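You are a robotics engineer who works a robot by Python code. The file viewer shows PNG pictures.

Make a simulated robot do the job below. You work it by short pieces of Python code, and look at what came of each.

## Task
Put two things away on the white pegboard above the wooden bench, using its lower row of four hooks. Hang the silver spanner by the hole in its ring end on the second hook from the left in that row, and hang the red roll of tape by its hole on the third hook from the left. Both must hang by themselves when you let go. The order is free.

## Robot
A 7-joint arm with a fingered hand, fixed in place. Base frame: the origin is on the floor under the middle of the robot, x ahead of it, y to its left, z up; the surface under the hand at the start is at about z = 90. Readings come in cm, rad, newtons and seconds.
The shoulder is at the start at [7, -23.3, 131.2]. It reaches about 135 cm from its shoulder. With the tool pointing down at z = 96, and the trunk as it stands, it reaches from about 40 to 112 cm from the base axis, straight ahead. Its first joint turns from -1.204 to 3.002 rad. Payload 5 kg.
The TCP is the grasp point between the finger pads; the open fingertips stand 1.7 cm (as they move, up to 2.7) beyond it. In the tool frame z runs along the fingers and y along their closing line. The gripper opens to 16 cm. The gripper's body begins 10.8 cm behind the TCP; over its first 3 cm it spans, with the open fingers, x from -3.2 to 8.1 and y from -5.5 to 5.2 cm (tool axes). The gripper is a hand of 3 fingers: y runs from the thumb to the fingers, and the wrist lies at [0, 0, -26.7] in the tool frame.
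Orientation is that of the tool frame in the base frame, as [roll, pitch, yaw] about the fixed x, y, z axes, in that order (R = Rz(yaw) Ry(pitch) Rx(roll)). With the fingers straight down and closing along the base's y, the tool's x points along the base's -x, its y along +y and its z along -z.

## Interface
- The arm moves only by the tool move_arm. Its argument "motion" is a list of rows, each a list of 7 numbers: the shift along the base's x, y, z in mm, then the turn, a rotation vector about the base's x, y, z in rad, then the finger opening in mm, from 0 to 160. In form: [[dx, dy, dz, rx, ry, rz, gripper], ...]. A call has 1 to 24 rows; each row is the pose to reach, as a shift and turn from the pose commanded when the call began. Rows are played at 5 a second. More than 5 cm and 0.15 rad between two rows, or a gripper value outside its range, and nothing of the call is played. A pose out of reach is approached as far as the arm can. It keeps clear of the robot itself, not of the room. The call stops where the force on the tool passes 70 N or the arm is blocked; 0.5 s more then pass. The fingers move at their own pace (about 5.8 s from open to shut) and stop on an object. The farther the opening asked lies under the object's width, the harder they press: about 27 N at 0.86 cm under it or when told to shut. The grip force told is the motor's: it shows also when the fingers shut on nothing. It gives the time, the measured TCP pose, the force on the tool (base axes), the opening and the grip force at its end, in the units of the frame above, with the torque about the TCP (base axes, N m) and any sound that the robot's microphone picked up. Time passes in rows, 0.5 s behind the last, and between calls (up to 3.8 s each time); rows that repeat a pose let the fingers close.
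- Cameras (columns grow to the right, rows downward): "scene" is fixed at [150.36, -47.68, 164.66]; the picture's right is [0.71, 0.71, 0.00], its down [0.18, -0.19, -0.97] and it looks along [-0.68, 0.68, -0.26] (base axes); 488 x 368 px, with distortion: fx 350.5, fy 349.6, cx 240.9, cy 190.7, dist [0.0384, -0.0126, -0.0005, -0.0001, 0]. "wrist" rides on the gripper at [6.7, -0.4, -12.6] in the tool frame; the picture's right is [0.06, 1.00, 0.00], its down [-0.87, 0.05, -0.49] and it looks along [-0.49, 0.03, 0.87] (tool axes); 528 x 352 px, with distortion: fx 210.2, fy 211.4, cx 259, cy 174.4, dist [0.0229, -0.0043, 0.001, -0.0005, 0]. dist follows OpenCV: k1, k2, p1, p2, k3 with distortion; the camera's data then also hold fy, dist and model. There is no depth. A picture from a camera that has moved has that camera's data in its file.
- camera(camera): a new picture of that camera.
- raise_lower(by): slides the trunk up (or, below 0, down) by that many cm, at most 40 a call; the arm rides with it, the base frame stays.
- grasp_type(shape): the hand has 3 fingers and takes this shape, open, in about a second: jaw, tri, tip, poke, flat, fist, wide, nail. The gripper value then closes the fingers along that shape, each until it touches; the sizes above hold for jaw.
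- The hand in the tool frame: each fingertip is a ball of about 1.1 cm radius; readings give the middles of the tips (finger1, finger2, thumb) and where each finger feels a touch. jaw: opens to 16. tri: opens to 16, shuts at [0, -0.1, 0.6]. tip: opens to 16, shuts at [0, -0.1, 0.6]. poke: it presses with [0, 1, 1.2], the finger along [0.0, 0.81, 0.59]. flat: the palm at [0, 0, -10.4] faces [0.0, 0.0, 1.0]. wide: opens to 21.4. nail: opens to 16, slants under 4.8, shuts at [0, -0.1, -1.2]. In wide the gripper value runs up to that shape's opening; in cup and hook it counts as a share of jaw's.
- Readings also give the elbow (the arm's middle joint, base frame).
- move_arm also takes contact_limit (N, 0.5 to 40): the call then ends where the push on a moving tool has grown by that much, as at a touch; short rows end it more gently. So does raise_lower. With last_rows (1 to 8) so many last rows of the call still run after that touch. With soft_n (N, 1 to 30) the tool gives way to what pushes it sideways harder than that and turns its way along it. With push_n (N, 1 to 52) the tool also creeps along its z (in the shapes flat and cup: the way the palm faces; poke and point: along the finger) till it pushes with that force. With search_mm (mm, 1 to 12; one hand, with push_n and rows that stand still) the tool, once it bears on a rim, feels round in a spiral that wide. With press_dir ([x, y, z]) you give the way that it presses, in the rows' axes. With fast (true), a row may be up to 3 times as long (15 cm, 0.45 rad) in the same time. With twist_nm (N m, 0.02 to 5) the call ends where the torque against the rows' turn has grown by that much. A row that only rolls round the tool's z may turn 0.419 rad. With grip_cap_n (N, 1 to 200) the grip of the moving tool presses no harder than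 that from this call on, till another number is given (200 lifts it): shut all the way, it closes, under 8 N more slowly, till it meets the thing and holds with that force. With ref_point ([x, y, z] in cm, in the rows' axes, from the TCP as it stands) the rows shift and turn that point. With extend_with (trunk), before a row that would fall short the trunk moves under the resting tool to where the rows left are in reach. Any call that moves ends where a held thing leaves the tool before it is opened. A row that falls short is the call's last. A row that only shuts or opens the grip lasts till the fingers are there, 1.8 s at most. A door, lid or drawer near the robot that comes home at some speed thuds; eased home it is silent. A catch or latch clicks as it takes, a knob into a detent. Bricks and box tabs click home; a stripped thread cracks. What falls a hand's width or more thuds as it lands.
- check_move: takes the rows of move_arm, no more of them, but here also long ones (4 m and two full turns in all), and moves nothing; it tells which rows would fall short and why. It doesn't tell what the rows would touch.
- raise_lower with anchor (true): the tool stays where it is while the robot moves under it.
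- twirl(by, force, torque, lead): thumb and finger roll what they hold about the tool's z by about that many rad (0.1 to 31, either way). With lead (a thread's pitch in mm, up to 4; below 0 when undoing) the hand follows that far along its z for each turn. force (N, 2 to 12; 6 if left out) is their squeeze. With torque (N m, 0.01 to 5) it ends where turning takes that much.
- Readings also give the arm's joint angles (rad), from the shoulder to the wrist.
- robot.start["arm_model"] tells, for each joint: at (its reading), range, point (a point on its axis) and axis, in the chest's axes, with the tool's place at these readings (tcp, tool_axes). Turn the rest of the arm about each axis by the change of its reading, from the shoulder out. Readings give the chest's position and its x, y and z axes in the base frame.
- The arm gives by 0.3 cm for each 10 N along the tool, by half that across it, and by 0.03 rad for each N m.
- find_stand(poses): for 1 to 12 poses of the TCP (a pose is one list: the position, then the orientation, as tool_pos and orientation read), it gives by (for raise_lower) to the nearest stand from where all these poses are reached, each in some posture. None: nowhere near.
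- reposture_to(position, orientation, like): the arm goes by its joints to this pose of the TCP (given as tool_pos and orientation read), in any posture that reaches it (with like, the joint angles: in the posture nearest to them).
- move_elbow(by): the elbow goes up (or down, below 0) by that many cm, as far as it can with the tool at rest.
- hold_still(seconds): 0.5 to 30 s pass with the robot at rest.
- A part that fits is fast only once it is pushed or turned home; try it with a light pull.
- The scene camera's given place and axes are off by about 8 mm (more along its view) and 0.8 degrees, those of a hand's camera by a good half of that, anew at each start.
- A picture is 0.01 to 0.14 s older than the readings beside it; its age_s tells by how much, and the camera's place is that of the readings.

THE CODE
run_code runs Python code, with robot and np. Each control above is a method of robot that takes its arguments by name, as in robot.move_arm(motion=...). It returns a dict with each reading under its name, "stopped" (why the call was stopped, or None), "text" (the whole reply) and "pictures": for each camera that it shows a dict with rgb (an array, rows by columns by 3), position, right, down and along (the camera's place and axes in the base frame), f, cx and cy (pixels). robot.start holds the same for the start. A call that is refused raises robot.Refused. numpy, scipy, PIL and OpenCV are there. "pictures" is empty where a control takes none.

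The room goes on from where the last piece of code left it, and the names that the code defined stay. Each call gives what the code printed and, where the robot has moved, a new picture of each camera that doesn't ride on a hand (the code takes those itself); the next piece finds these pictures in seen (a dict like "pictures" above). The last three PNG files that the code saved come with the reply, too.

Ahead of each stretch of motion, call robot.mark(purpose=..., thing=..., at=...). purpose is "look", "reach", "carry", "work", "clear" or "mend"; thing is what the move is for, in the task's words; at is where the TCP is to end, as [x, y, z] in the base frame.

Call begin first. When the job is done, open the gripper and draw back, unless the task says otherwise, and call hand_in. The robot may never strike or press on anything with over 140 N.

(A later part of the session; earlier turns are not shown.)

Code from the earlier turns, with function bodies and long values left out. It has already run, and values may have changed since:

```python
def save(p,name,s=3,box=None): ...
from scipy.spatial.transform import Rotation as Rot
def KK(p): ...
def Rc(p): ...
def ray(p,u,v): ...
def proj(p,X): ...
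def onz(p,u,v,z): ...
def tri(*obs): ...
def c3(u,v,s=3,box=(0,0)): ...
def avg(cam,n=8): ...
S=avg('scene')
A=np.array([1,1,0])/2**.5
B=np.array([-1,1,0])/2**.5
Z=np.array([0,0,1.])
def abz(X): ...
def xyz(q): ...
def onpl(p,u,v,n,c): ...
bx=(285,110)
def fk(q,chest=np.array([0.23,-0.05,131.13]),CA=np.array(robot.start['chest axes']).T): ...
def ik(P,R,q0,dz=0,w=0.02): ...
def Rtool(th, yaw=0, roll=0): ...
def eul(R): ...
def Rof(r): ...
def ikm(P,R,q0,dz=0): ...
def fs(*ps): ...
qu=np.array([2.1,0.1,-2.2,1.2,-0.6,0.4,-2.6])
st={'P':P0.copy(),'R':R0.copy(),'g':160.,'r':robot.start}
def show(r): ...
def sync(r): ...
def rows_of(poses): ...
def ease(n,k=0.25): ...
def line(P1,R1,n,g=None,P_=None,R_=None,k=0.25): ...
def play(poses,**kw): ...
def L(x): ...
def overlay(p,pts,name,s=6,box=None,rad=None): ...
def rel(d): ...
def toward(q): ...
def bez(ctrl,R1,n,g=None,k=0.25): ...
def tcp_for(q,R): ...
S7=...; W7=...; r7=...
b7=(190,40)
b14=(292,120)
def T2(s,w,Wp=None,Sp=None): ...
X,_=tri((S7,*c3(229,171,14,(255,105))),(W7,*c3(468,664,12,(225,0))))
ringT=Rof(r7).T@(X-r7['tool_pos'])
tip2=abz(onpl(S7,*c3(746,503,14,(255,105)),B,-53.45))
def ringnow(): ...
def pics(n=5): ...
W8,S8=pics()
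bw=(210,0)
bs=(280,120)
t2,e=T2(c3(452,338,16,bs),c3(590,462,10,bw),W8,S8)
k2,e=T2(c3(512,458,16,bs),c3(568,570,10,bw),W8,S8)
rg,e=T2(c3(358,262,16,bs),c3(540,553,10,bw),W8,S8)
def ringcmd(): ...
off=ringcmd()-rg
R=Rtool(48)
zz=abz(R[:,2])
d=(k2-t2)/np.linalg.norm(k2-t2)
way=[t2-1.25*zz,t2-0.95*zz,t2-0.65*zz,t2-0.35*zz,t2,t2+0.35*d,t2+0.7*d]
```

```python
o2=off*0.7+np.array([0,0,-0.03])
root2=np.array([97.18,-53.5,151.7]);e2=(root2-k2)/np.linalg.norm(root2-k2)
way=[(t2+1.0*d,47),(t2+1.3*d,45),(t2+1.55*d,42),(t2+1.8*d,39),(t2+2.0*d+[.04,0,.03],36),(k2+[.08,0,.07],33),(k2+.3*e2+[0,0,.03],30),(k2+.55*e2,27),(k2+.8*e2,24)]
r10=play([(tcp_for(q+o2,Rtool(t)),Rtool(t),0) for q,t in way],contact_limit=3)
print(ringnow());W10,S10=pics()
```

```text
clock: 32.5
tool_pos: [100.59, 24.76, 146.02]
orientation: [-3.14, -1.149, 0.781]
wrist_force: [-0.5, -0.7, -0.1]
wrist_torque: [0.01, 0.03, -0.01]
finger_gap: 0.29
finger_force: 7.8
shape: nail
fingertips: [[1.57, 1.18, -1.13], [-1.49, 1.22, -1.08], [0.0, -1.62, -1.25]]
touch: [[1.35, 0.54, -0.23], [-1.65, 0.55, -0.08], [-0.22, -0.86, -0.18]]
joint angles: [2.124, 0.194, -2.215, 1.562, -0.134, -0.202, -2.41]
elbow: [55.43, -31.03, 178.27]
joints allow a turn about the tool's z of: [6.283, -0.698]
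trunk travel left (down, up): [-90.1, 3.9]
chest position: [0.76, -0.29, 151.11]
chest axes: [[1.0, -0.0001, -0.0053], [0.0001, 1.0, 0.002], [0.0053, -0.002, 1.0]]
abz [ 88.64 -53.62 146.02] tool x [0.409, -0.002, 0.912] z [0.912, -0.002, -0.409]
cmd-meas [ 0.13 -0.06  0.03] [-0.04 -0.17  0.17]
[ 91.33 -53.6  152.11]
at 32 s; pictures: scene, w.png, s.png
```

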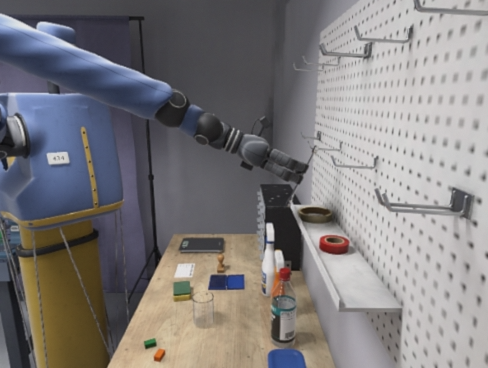

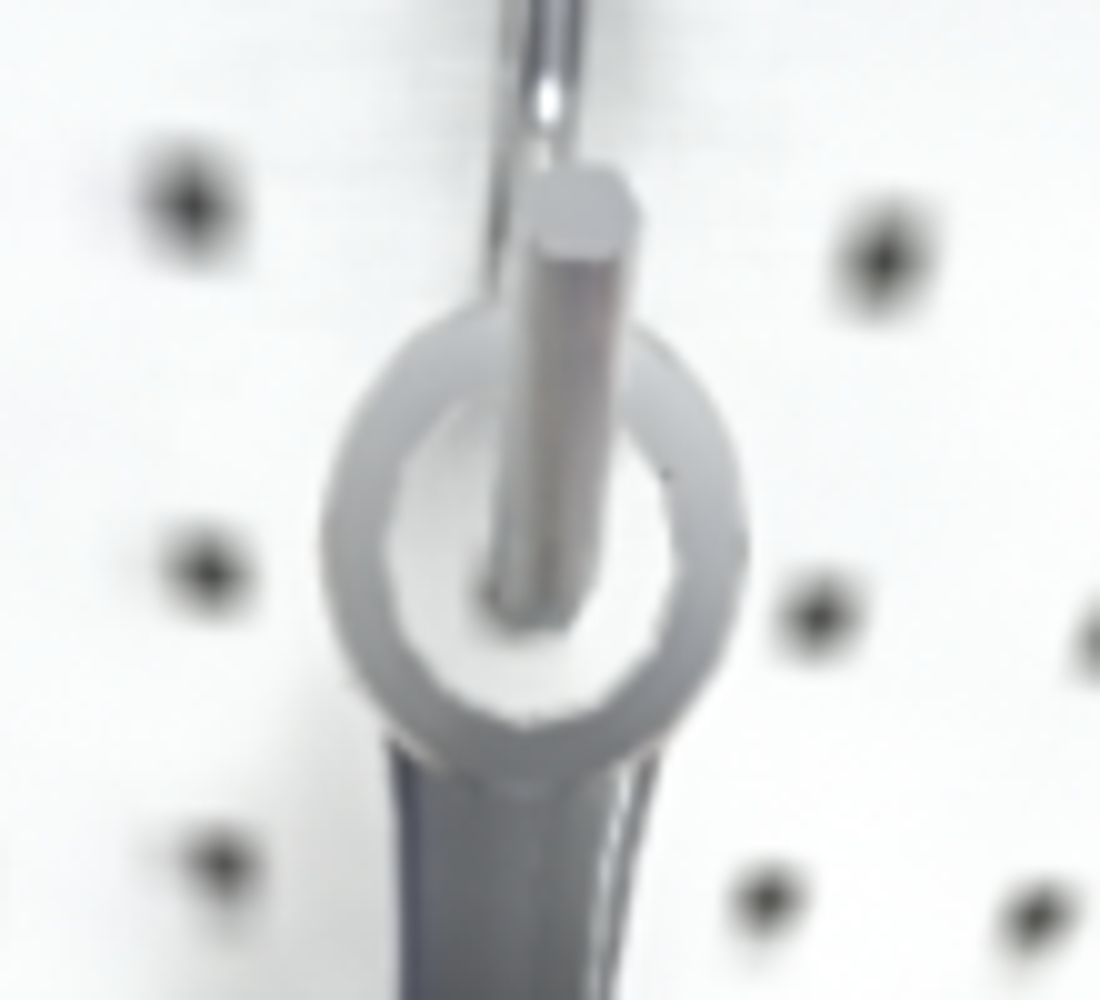

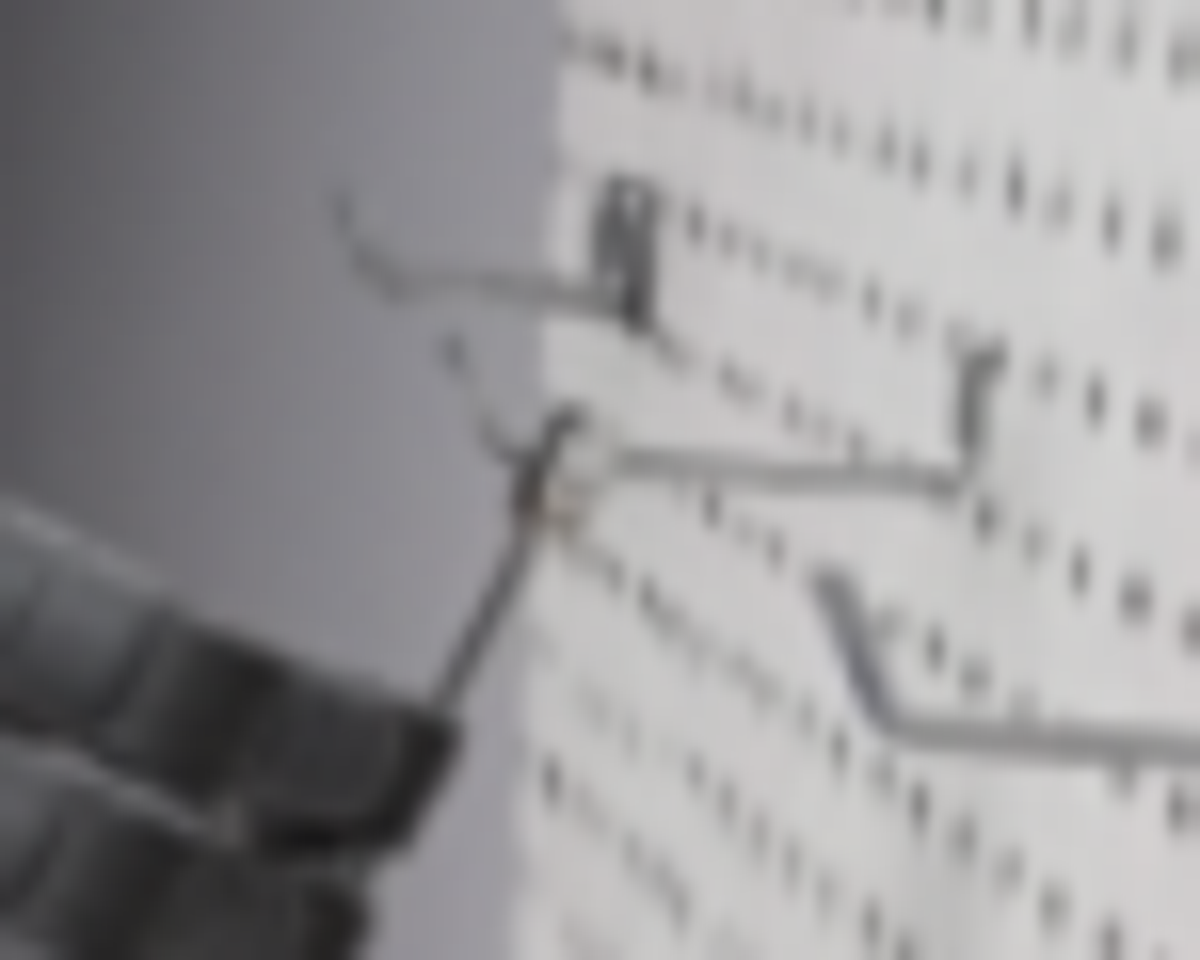

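```python
way=[(k2+s*e2+[0,0,dz],t) for s,dz,t in [(1.1,.04,21),(1.5,.06,17),(1.9,.06,13),(2.3,.06,9),(2.7,.04,5),(3.1,0,2),(3.4,-.1,1),(3.6,-.22,1),(3.65,-.33,1)]]
ps=[(tcp_for(q+o2,Rtool(t)),Rtool(t),0) for q,t in way]
robot.mark(purpose='carry',thing='silver spanner',at=L(ps[-1][0]))
r11=play(ps,contact_limit=3)
print(ringnow());W11,S11=pics();save(W11,'w2.png',3);save(S11,'s.png',8,(260,120,380,240))
```

```text
clock: 35.7
tool_pos: [104.46, 28.57, 145.21]
orientation: [-2.927, -1.555, 0.57]
wrist_force: [-0.3, 0.0, 1.3]
wrist_torque: [0.05, 0.06, 0.0]
finger_gap: 0.3
finger_force: 8.2
shape: nail
fingertips: [[1.57, 1.18, -1.13], [-1.49, 1.22, -1.08], [0.0, -1.62, -1.25]]
touch: [[1.27, 0.53, -0.23], [-1.73, 0.49, -0.29], [-0.2, -0.76, -0.2]]
joint angles: [1.916, 0.169, -2.232, 1.473, 0.339, -0.473, -2.69]
elbow: [60.65, -29.84, 167.9]
joints allow a turn about the tool's z of: [5.934, -0.524]
trunk travel left (down, up): [-90.1, 3.9]
chest position: [0.8, -0.27, 151.11]
chest axes: [[1.0, 0.0, -0.0055], [0.0, 1.0, 0.0019], [0.0055, -0.0019, 1.0]]
stopped in row 9: the force on the tool changed by as much as was asked; the commanded pose now lies on the row's line, as far along as the tool got
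abz [ 94.07 -53.66 145.21] tool x [0.015, -0.003, 1.0] z [1.0, -0.001, -0.015]
cmd-meas [0. 0. 0.] [0. 0. 0.]
[ 94.13 -53.65 151.87]
at 36 s; pictures: scene, w.png, w2.png, s.png
```

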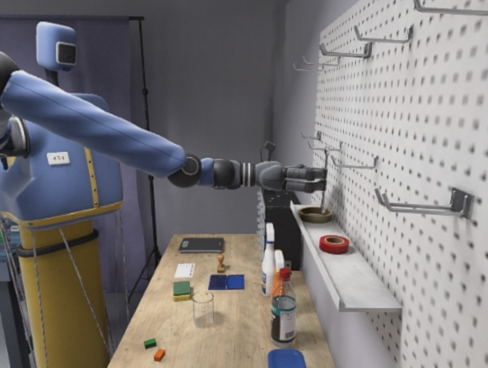

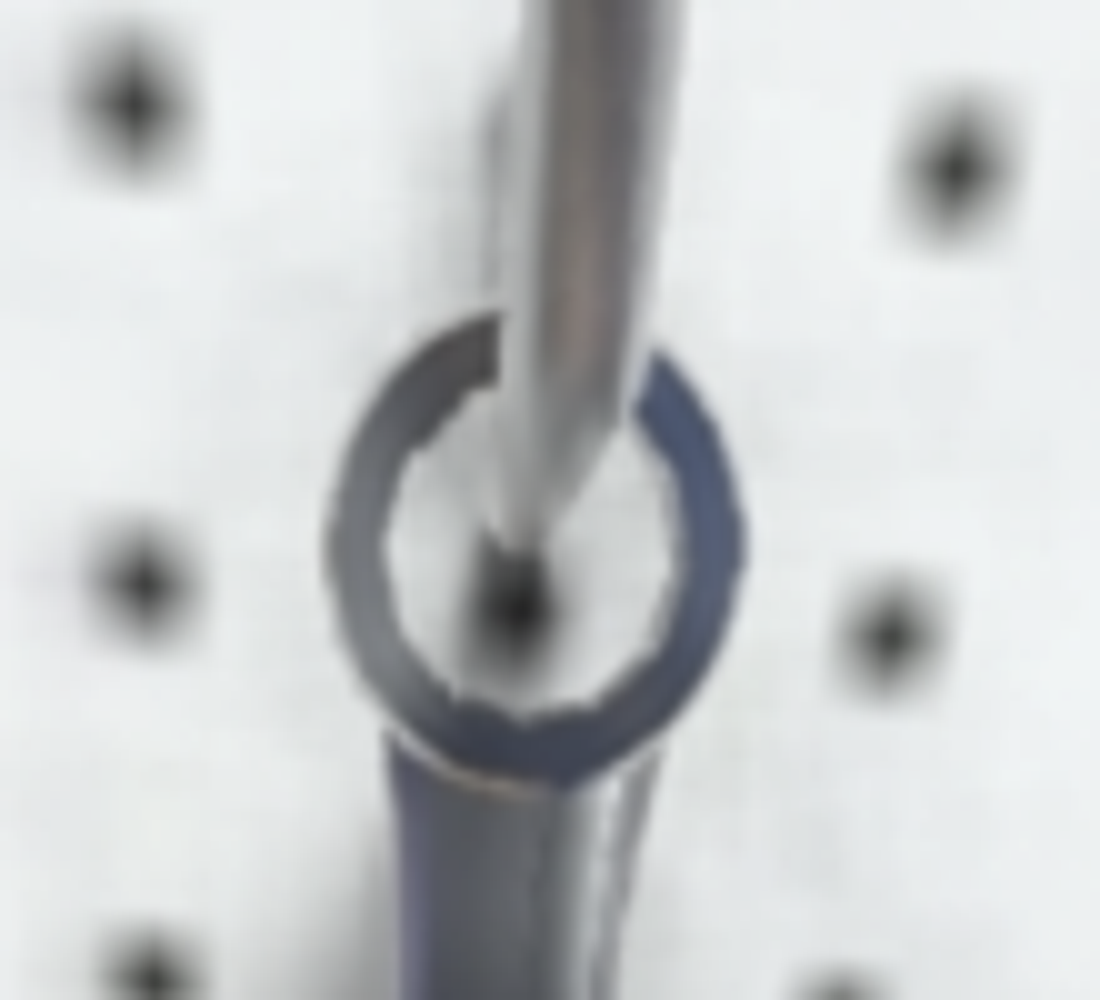

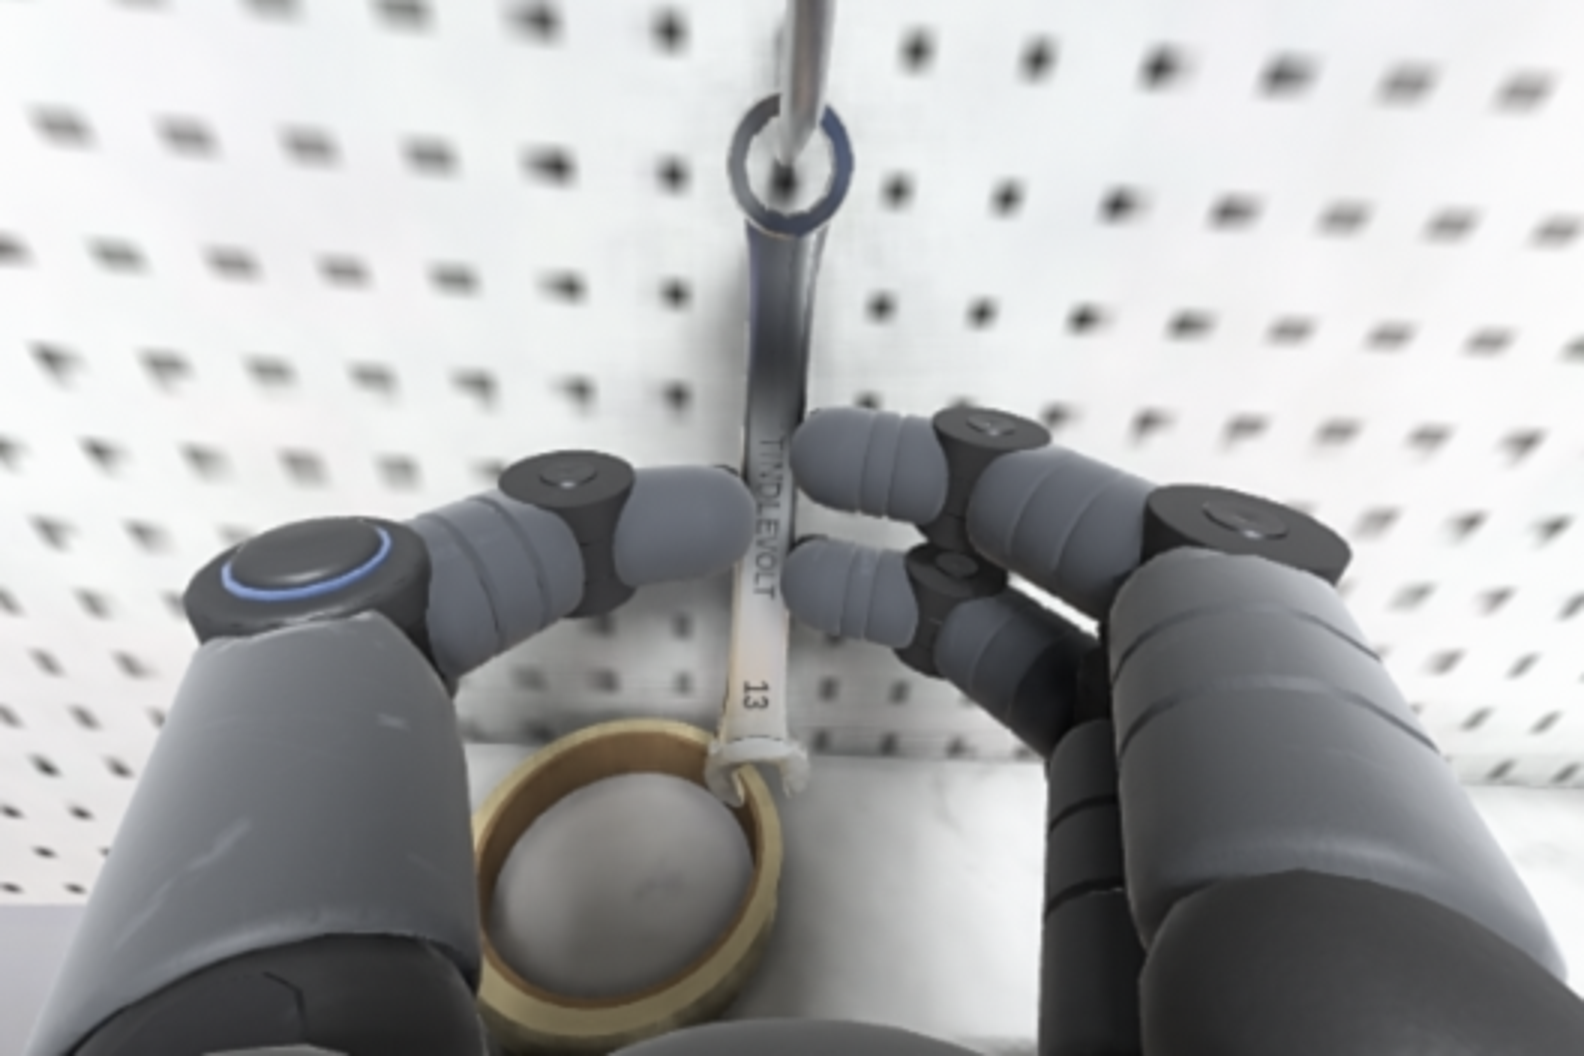

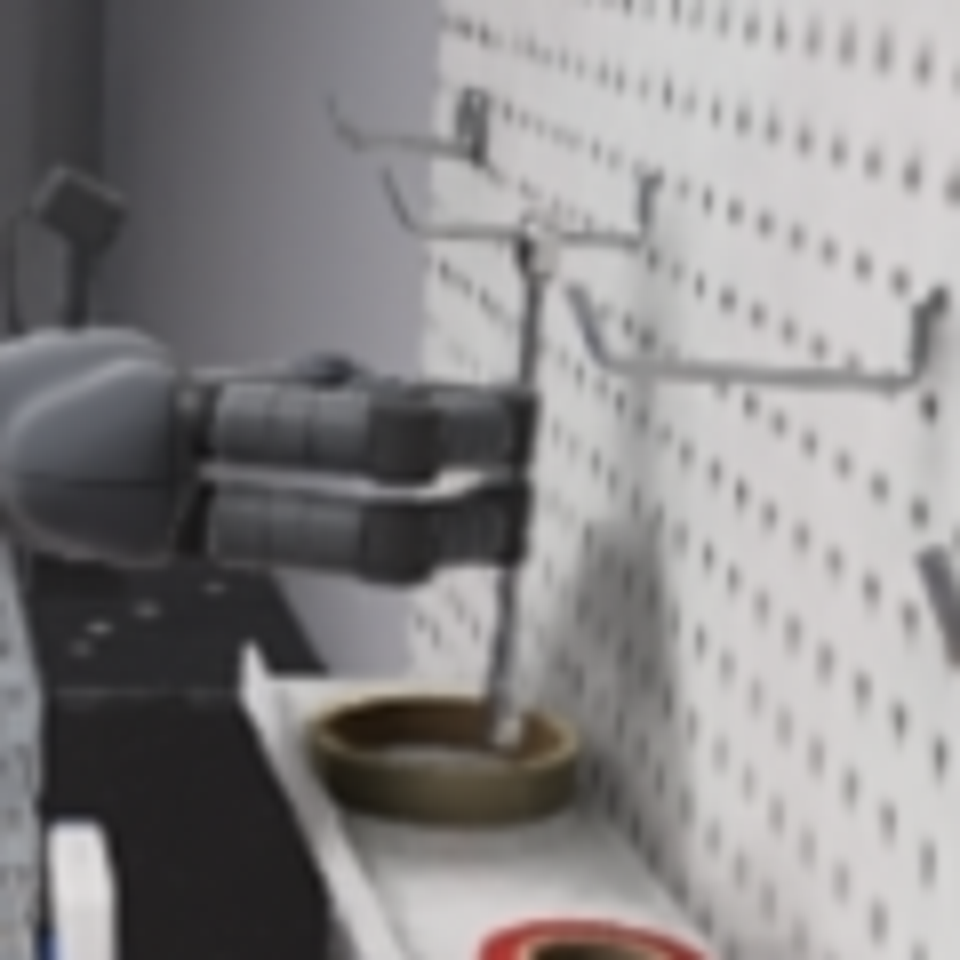

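```python
robot.mark(purpose='clear',thing='silver spanner',at=L(rel([-9,-2,0])))
ps=[(st['P'],st['R'],40)]*4+bez([rel([-5,0,0]),rel([-9,-2,0])],Rtool(7),7,g=40,k=0.35)
r12=play(ps)
W12=avg('wrist',4);S12=avg('scene',6);save(W12,'w.png',3);save(S12,'s.png',7,(270,120,400,270))
```

```text
clock: 39.0
tool_pos: [99.44, 20.66, 145.01]
orientation: [3.113, -1.45, 0.81]
wrist_force: [0.6, -0.1, -0.1]
wrist_torque: [0.02, 0.01, 0.02]
finger_gap: 3.95
finger_force: 0.1
shape: nail
fingertips: [[1.49, 2.99, -1.15], [-1.56, 3.16, -1.19], [0.05, -3.19, -1.45]]
joint angles: [2.019, 0.305, -2.269, 1.688, 0.257, -0.468, -2.672]
elbow: [57.19, -37.6, 172.6]
joints allow a turn about the tool's z of: [6.283, -0.524]
trunk travel left (down, up): [-90.1, 3.9]
chest position: [0.77, -0.3, 150.99]
chest axes: [[1.0, 0.0001, -0.0051], [-0.0001, 1.0, 0.0024], [0.0051, -0.0024, 1.0]]
abz [ 84.92 -55.71 145.01] tool x [0.12, 0.003, 0.993] z [0.993, -0.004, -0.12]
cmd-meas [0.14 0.04 0.2 ] [0.2  0.08 0.22]
at 39 s; pictures: scene, w.png, s.png
```

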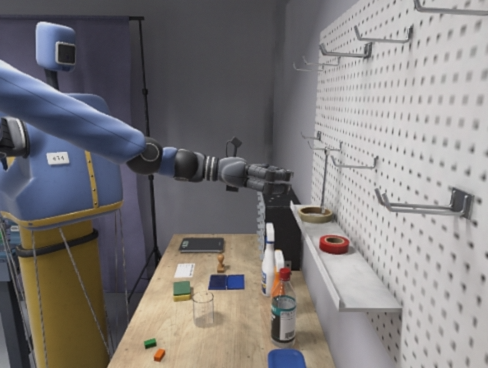

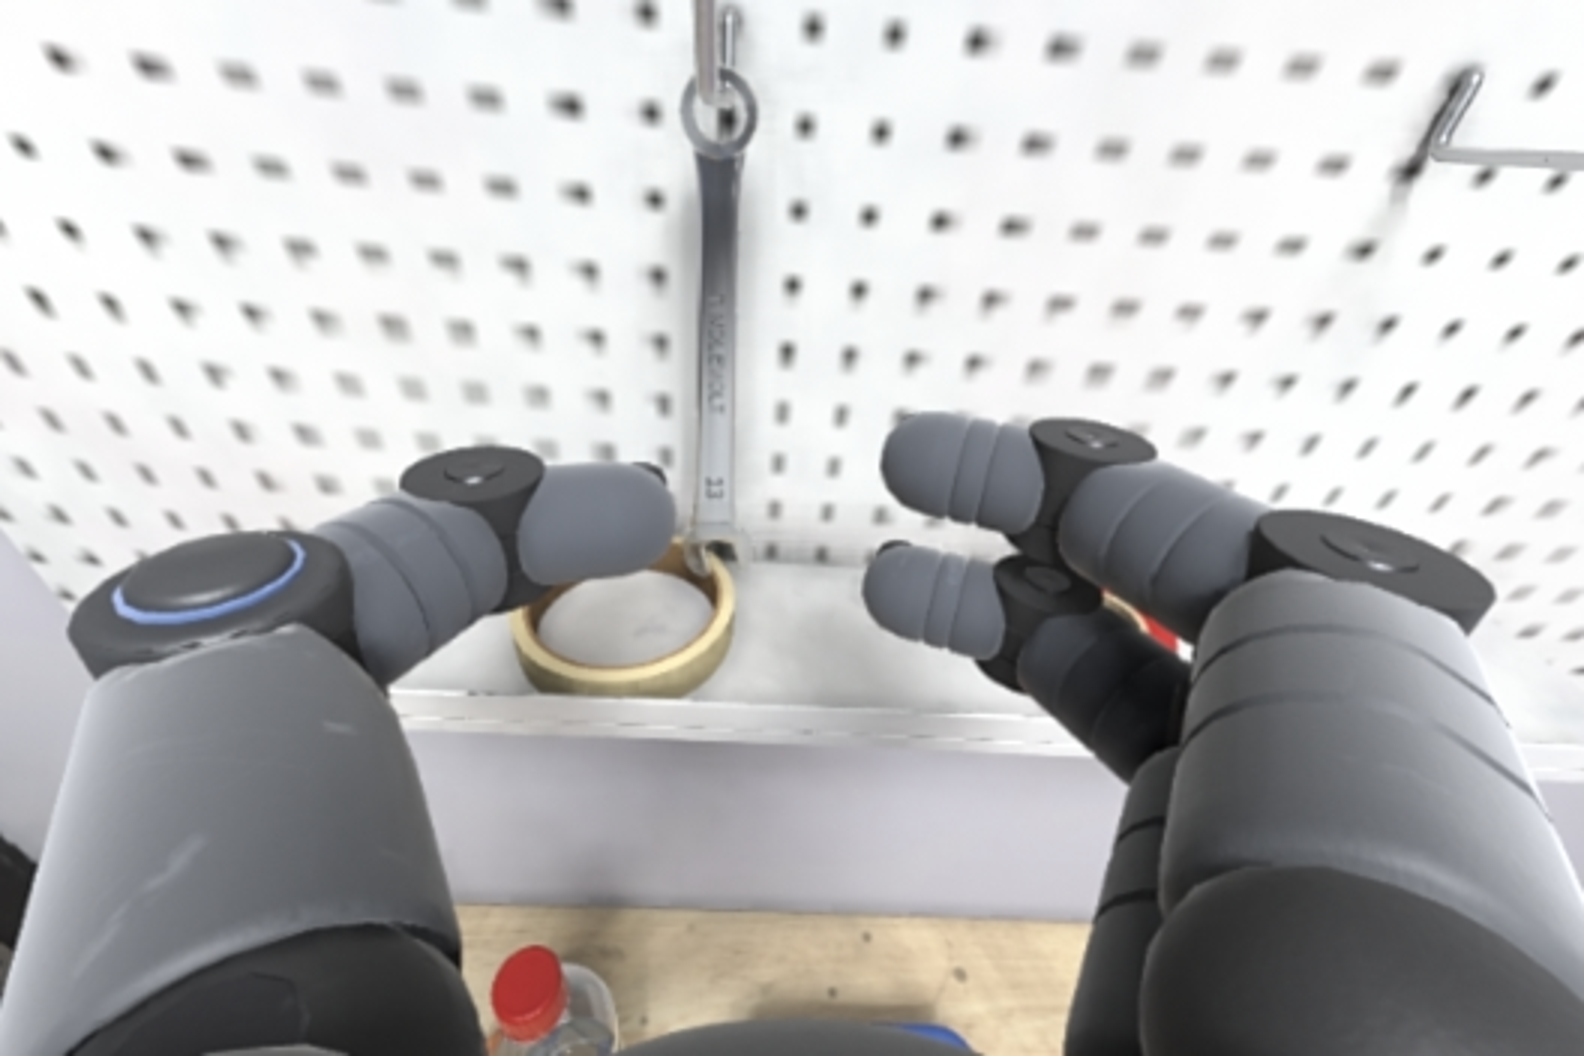

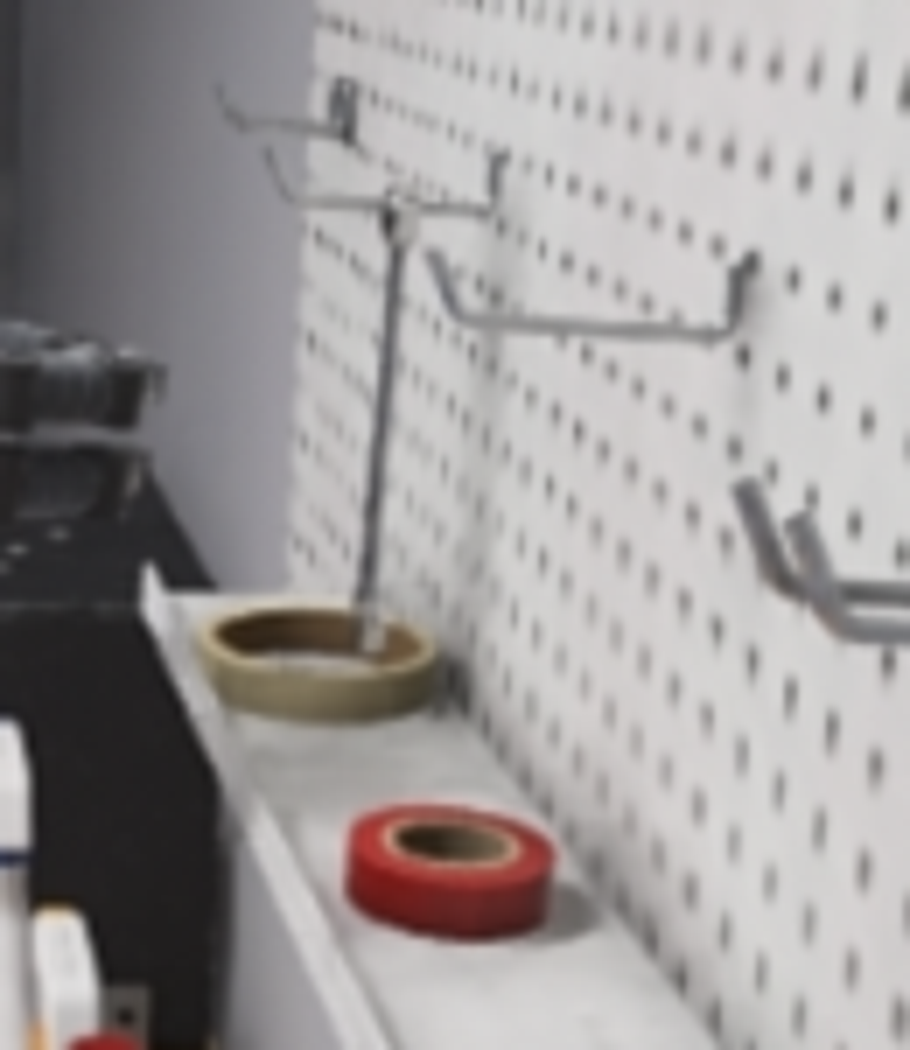

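```python
bb=(270,120)
print('spanner end',*T2(c3(375,650,7,bb),c3(700,571),W12,S12))
def circ(c,r,ax=Z,n=40):
    u=np.cross(ax,B);u/=np.linalg.norm(u);v=np.cross(ax,u)
    return [c+r*(np.cos(t)*u+np.sin(t)*v) for t in np.linspace(0,2*np.pi,n,endpoint=False)]
tc=np.array([92.9,-69.92,134.66])
pts=circ(xyz(tc),3.05)+circ(xyz(tc),1.6)+circ(xyz(tc-[0,0,1.95]),3.05)
overlay(S12,pts,'s.png',22,(312,226,358,262));overlay(W7,pts,'w.png',18,(320,104,372,152))
for th,yaw in [(58,0),(62,0),(65,0),(68,0),(62,-10),(65,-10),(68,-10),(65,-20),(68,-20),(70,-20)]:
    R=Rtool(th,yaw);R=Rot.from_rotvec(-A*np.radians(4)).as_matrix()@R
    P=xyz([92.9,-69.9,134.2])-R@np.array([0,0,1.5])
    ps=line(P-5*R[:,2],R,12,g=80)+[(P,R,80)]
    print(th,yaw,abz(R[:,1]),robot.check_move(motion=rows_of(ps))['text'].split('fingertips')[0],ikm(P,R,qu,20))
```

```text
spanner end [ 94.24 -53.09 135.09] [0.11, 0.11]
58 0 [-0.   -1.    0.07] every row is in reach
 (array([ 1.93, -0.07, -2.27,  0.77, -0.65,  0.56, -2.72]), np.float64(0.0), np.float64(0.29))
62 0 [-0.   -1.    0.07] every row is in reach
 (array([ 1.92, -0.14, -2.34,  0.65, -0.69,  0.68, -2.73]), np.float64(0.01), np.float64(0.23))
65 0 [-0.   -1.    0.07] every row is in reach
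 (array([ 1.9 , -0.2 , -2.43,  0.55, -0.7 ,  0.8 , -2.72]), np.float64(0.01), np.float64(0.14))
68 0 [-0.   -1.    0.07] every row is in reach
 (array([ 1.88, -0.26, -2.57,  0.44, -0.66,  0.95, -2.67]), np.float64(0.03), np.float64(0.0))
62 -10 [-0.17 -0.98  0.07] every row is in reach
 (array([ 1.9 , -0.14, -2.23,  0.65, -0.83,  0.53, -2.67]), np.float64(0.01), np.float64(0.26))
65 -10 [-0.17 -0.98  0.07] every row is in reach
 (array([ 1.89, -0.21, -2.32,  0.53, -0.85,  0.67, -2.68]), np.float64(0.01), np.float64(0.19))
68 -10 [-0.17 -0.98  0.07] every row is in reach
 (array([ 1.88, -0.28, -2.51,  0.44, -0.77,  0.86, -2.59]), np.float64(0.02), np.float64(0.05))
65 -20 [-0.34 -0.94  0.07] every row is in reach
 (array([ 1.87, -0.24, -2.26,  0.49, -0.97,  0.56, -2.61]), np.float64(0.01), np.float64(0.17))
68 -20 [-0.34 -0.94  0.07] every row is in reach
 (array([ 1.87, -0.31, -2.5 ,  0.41, -0.87,  0.8 , -2.49]), np.float64(0.03), np.float64(0.07))
70 -20 [-0.34 -0.94  0.07] would fall short: row 13 (row 13: joint 3 at its end (1 is at the shoulder); short by 1.0 cm and 0.0 rad; another posture of the arm reaches the last pose; with extend_with the robot looks for a place from which the rows are in reach)
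 (array([ 1.84, -0.34, -2.57,  0.33, -0.88,  0.89, -2.5 ]), np.float64(0.44), np.float64(0.0))
at 39 s; pictures: scene, s.png, w.png
```

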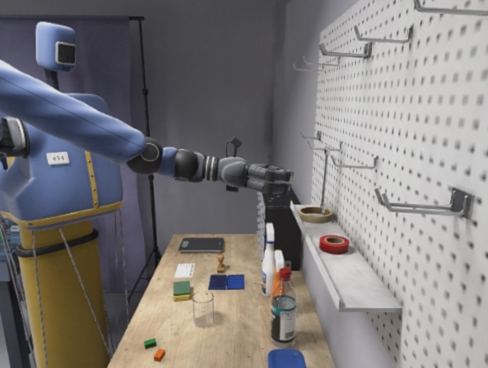

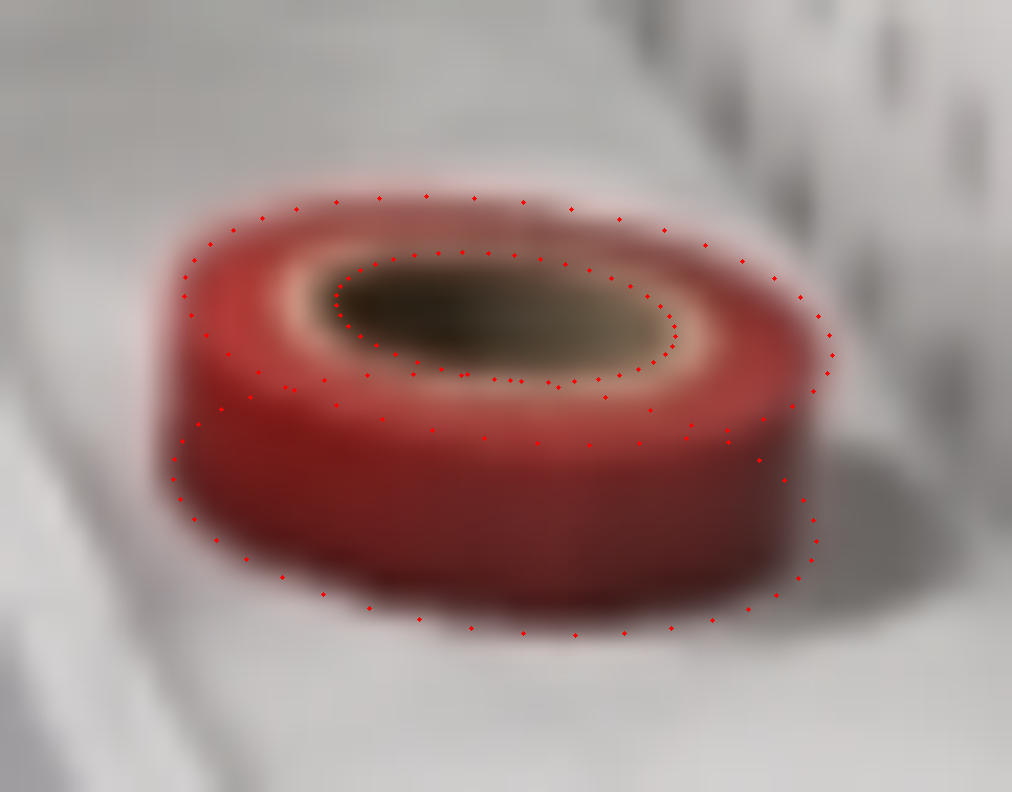

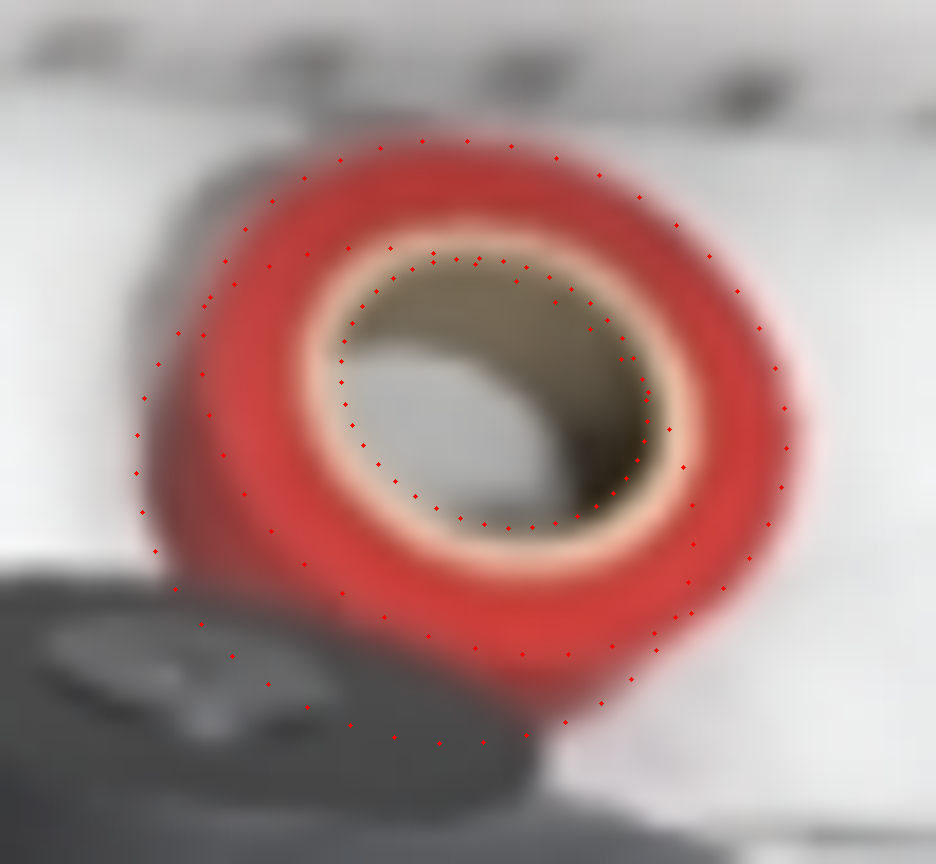

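```python
def seg(p,q,n=12): return [np.array(p)+(np.array(q)-np.array(p))*s for s in np.linspace(0,1,n)]
t3=np.array([89.28,-76.45,154.08]);k3=np.array([90.25,-76.43,152.3]);root3=np.array([97.15,-76.5,151.85])
H3=xyz(np.array(seg(t3,k3,6)+seg(k3,root3)))
OB=np.vstack([H3,xyz(np.array(seg(t2,k2,5)+seg(k2,root2)+seg([94.1,-54.3,152],[94.1,-54.3,135])))])
def boxd(p,l,h): return np.linalg.norm(np.maximum(0,np.maximum(np.array(l)-p,p-np.array(h))),axis=1).min()
def clear(P,R,w=8.5):
    p=(OB-P)@R
    return min(boxd(p,[-3.2,-w,-10.8],[3.2,w,2.7]),boxd(p,[-4,-5.9,-30],[4,5.9,-10.8]),boxd(p,[0,-2.5,-16.5],[8.6,1.8,-10.8]))
Rt=Rot.from_rotvec(-A*np.radians(4)).as_matrix()@Rtool(65,-5)
Pt=xyz([92.85,-69.92,134.2])-Rt@np.array([0,0,1.5])
pre=Pt+xyz([-1.2,0,4])
ps=bez([xyz([86,-68,145]),pre],Rt,16,g=82)
cl=[round(clear(P,R,10.5 if i<10 else 8.5),1) for i,(P,R,g) in enumerate(ps)];print(np.array(cl),clear(Pt,Rt))
c=robot.check_move(motion=rows_of(ps+[(Pt,Rt,82)]));print(c['text'])
if min(cl)>1.5 and 'every row' in c['text']:
    robot.mark(purpose='reach',thing='red roll of tape',at=L(Pt))
    robot.grasp_type(shape='jaw')
    r13=play(ps);W13=avg('wrist',4);S13=avg('scene',6);save(W13,'w.png',3);save(S13,'s.png',6,(240,90,420,280))
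```

```text
[4.7 4.8 4.9 5.  4.5 3.8 3.2 2.6 2.7 3.1 4.8 4.  3.2 2.5 2.  1.9] 2.6687409422211164
every row is in reach
fingertips at the last pose, as now bent (base frame): [[117.1, 14.2, 137.4], [115.1, 12.3, 136.2], [112.0, 17.9, 136.5]]
clock: 43.7
tool_pos: [113.78, 14.99, 139.69]
orientation: [3.063, -0.446, 0.735]
wrist_force: [0.1, -0.6, -0.5]
wrist_torque: [0.03, 0.01, 0.03]
finger_gap: 8.15
finger_force: 0.0
shape: jaw
fingertips: [[1.48, 5.13, 0.6], [-1.51, 5.08, 0.59], [0.03, -5.3, 0.56]]
joint angles: [2.012, -0.157, -2.424, 0.716, -0.681, 0.738, -2.574]
elbow: [58.17, -12.03, 172.12]
joints allow a turn about the tool's z of: [6.109, -0.524]
trunk travel left (down, up): [-90.1, 3.9]
chest position: [0.89, -0.16, 151.09]
chest axes: [[1.0, 0.0001, -0.0058], [-0.0001, 1.0, 0.001], [0.0058, -0.001, 1.0]]
abz [ 91.05 -69.86 139.69] tool x [0.901, -0.045, 0.431] z [0.426, -0.1, -0.899]
cmd-meas [-0.04  0.09 -0.14] [ 0.1   0.27 -0.2 ]
at 44 s; pictures: scene, w.png, s.png
```

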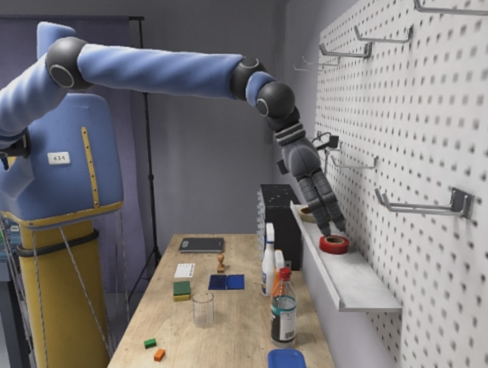

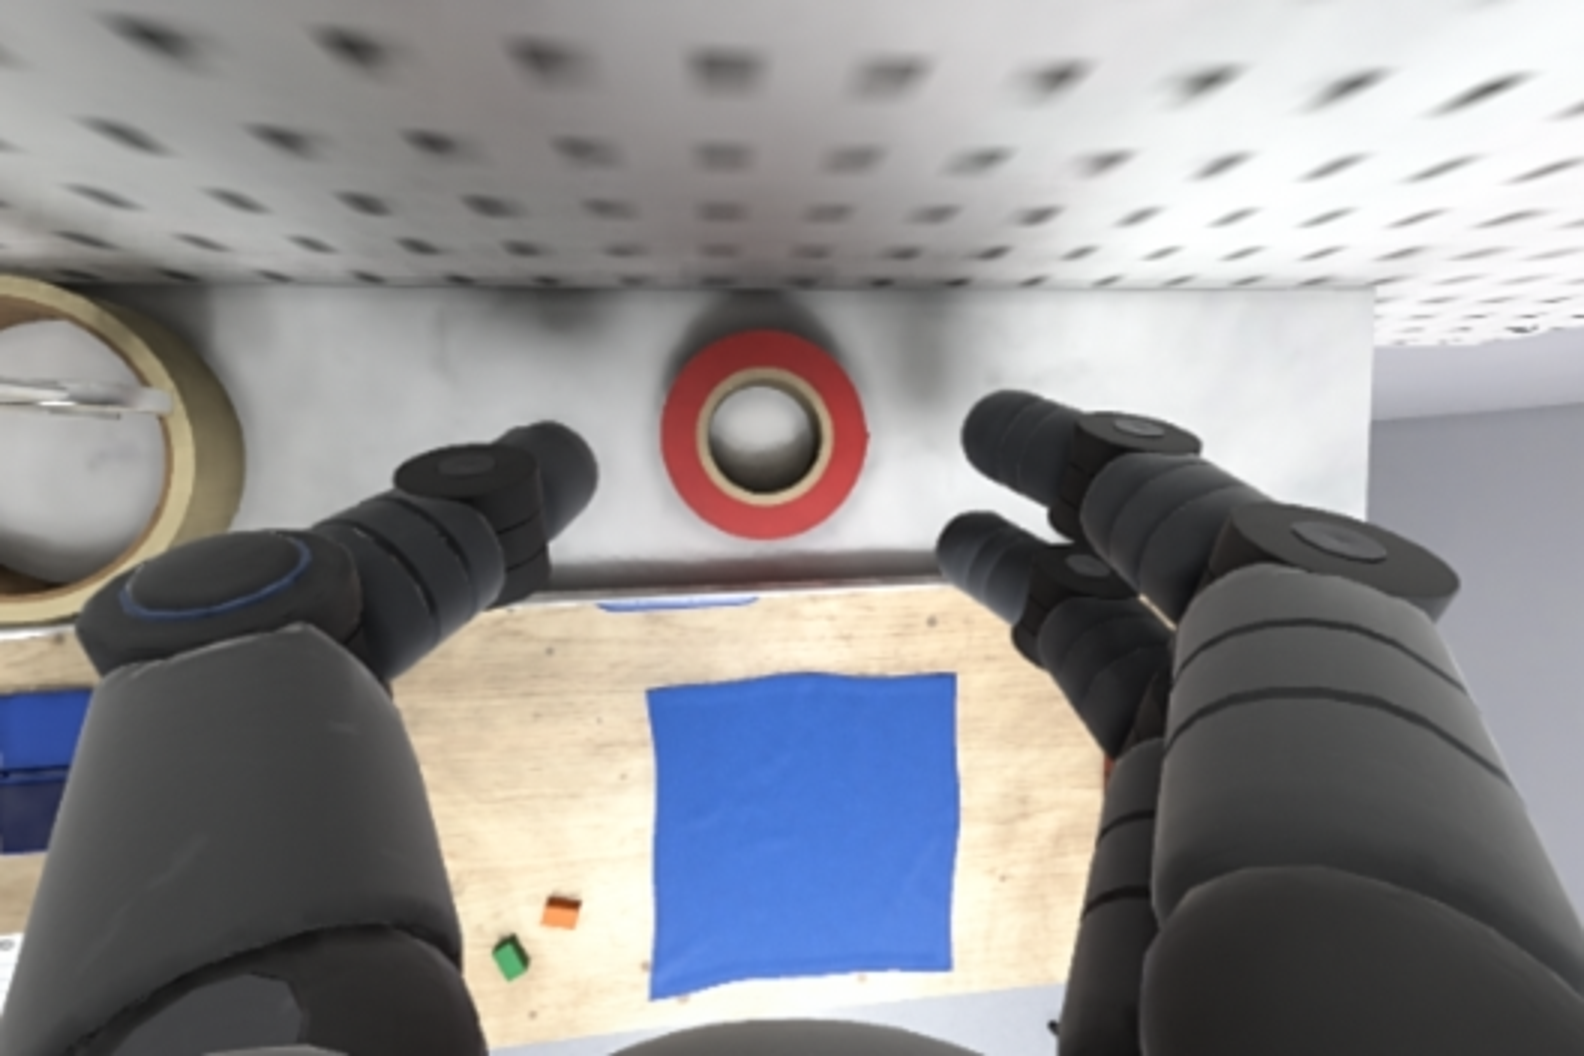

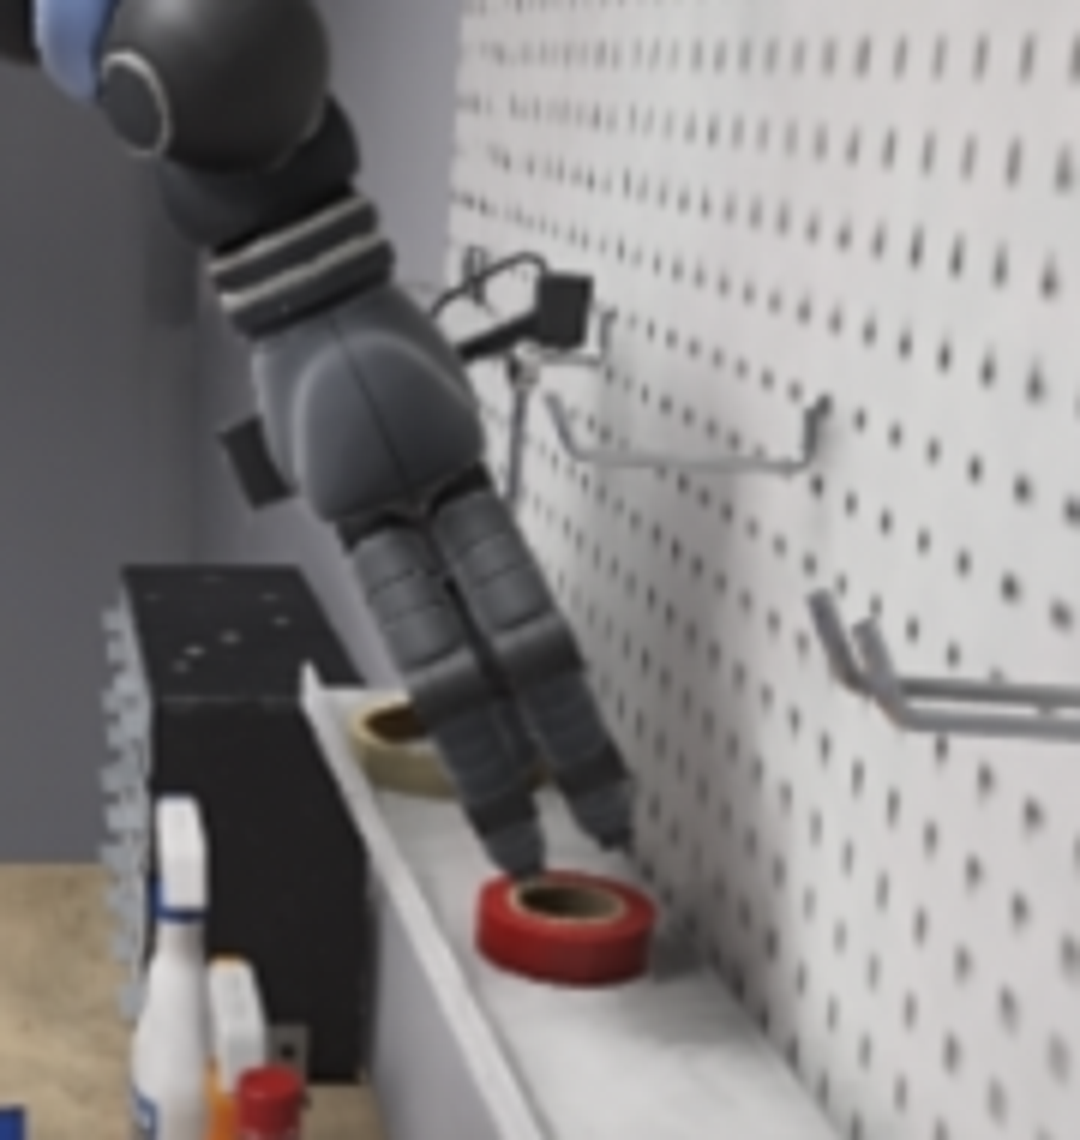

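```python
print(abz(onz(W13,*c3(764,436),134.66)))
print(T2(c3(495,317,22,(312,226)),c3(764,436),W13,S13))
X,e=tri((W13,*c3(764,436)),(W7,*c3(1042,376)));print(abz(X),e)
def tipsof(r): return [np.array(r['tool_pos'])+Rof(r)@np.array(t) for t in r['fingertips']]
print(abz(tipsof(r13)))
overlay(W13,tipsof(r13),'w.png',6,(150,100,370,220),1.1)
overlay(S13,tipsof(r13),'s.png',16,(295,195,360,260),1.1)
```

```text
[ 93.03 -69.9  134.66]
(array([ 92.93, -69.87, 134.62]), [0.1, 0.1])
[ 93.01 -69.93 134.61] [0.04, 0.04]
[[ 92.21 -75.08 140.15]
 [ 89.52 -74.89 138.87]
 [ 91.76 -64.64 138.82]]
at 44 s; pictures: w.png, s.png
```

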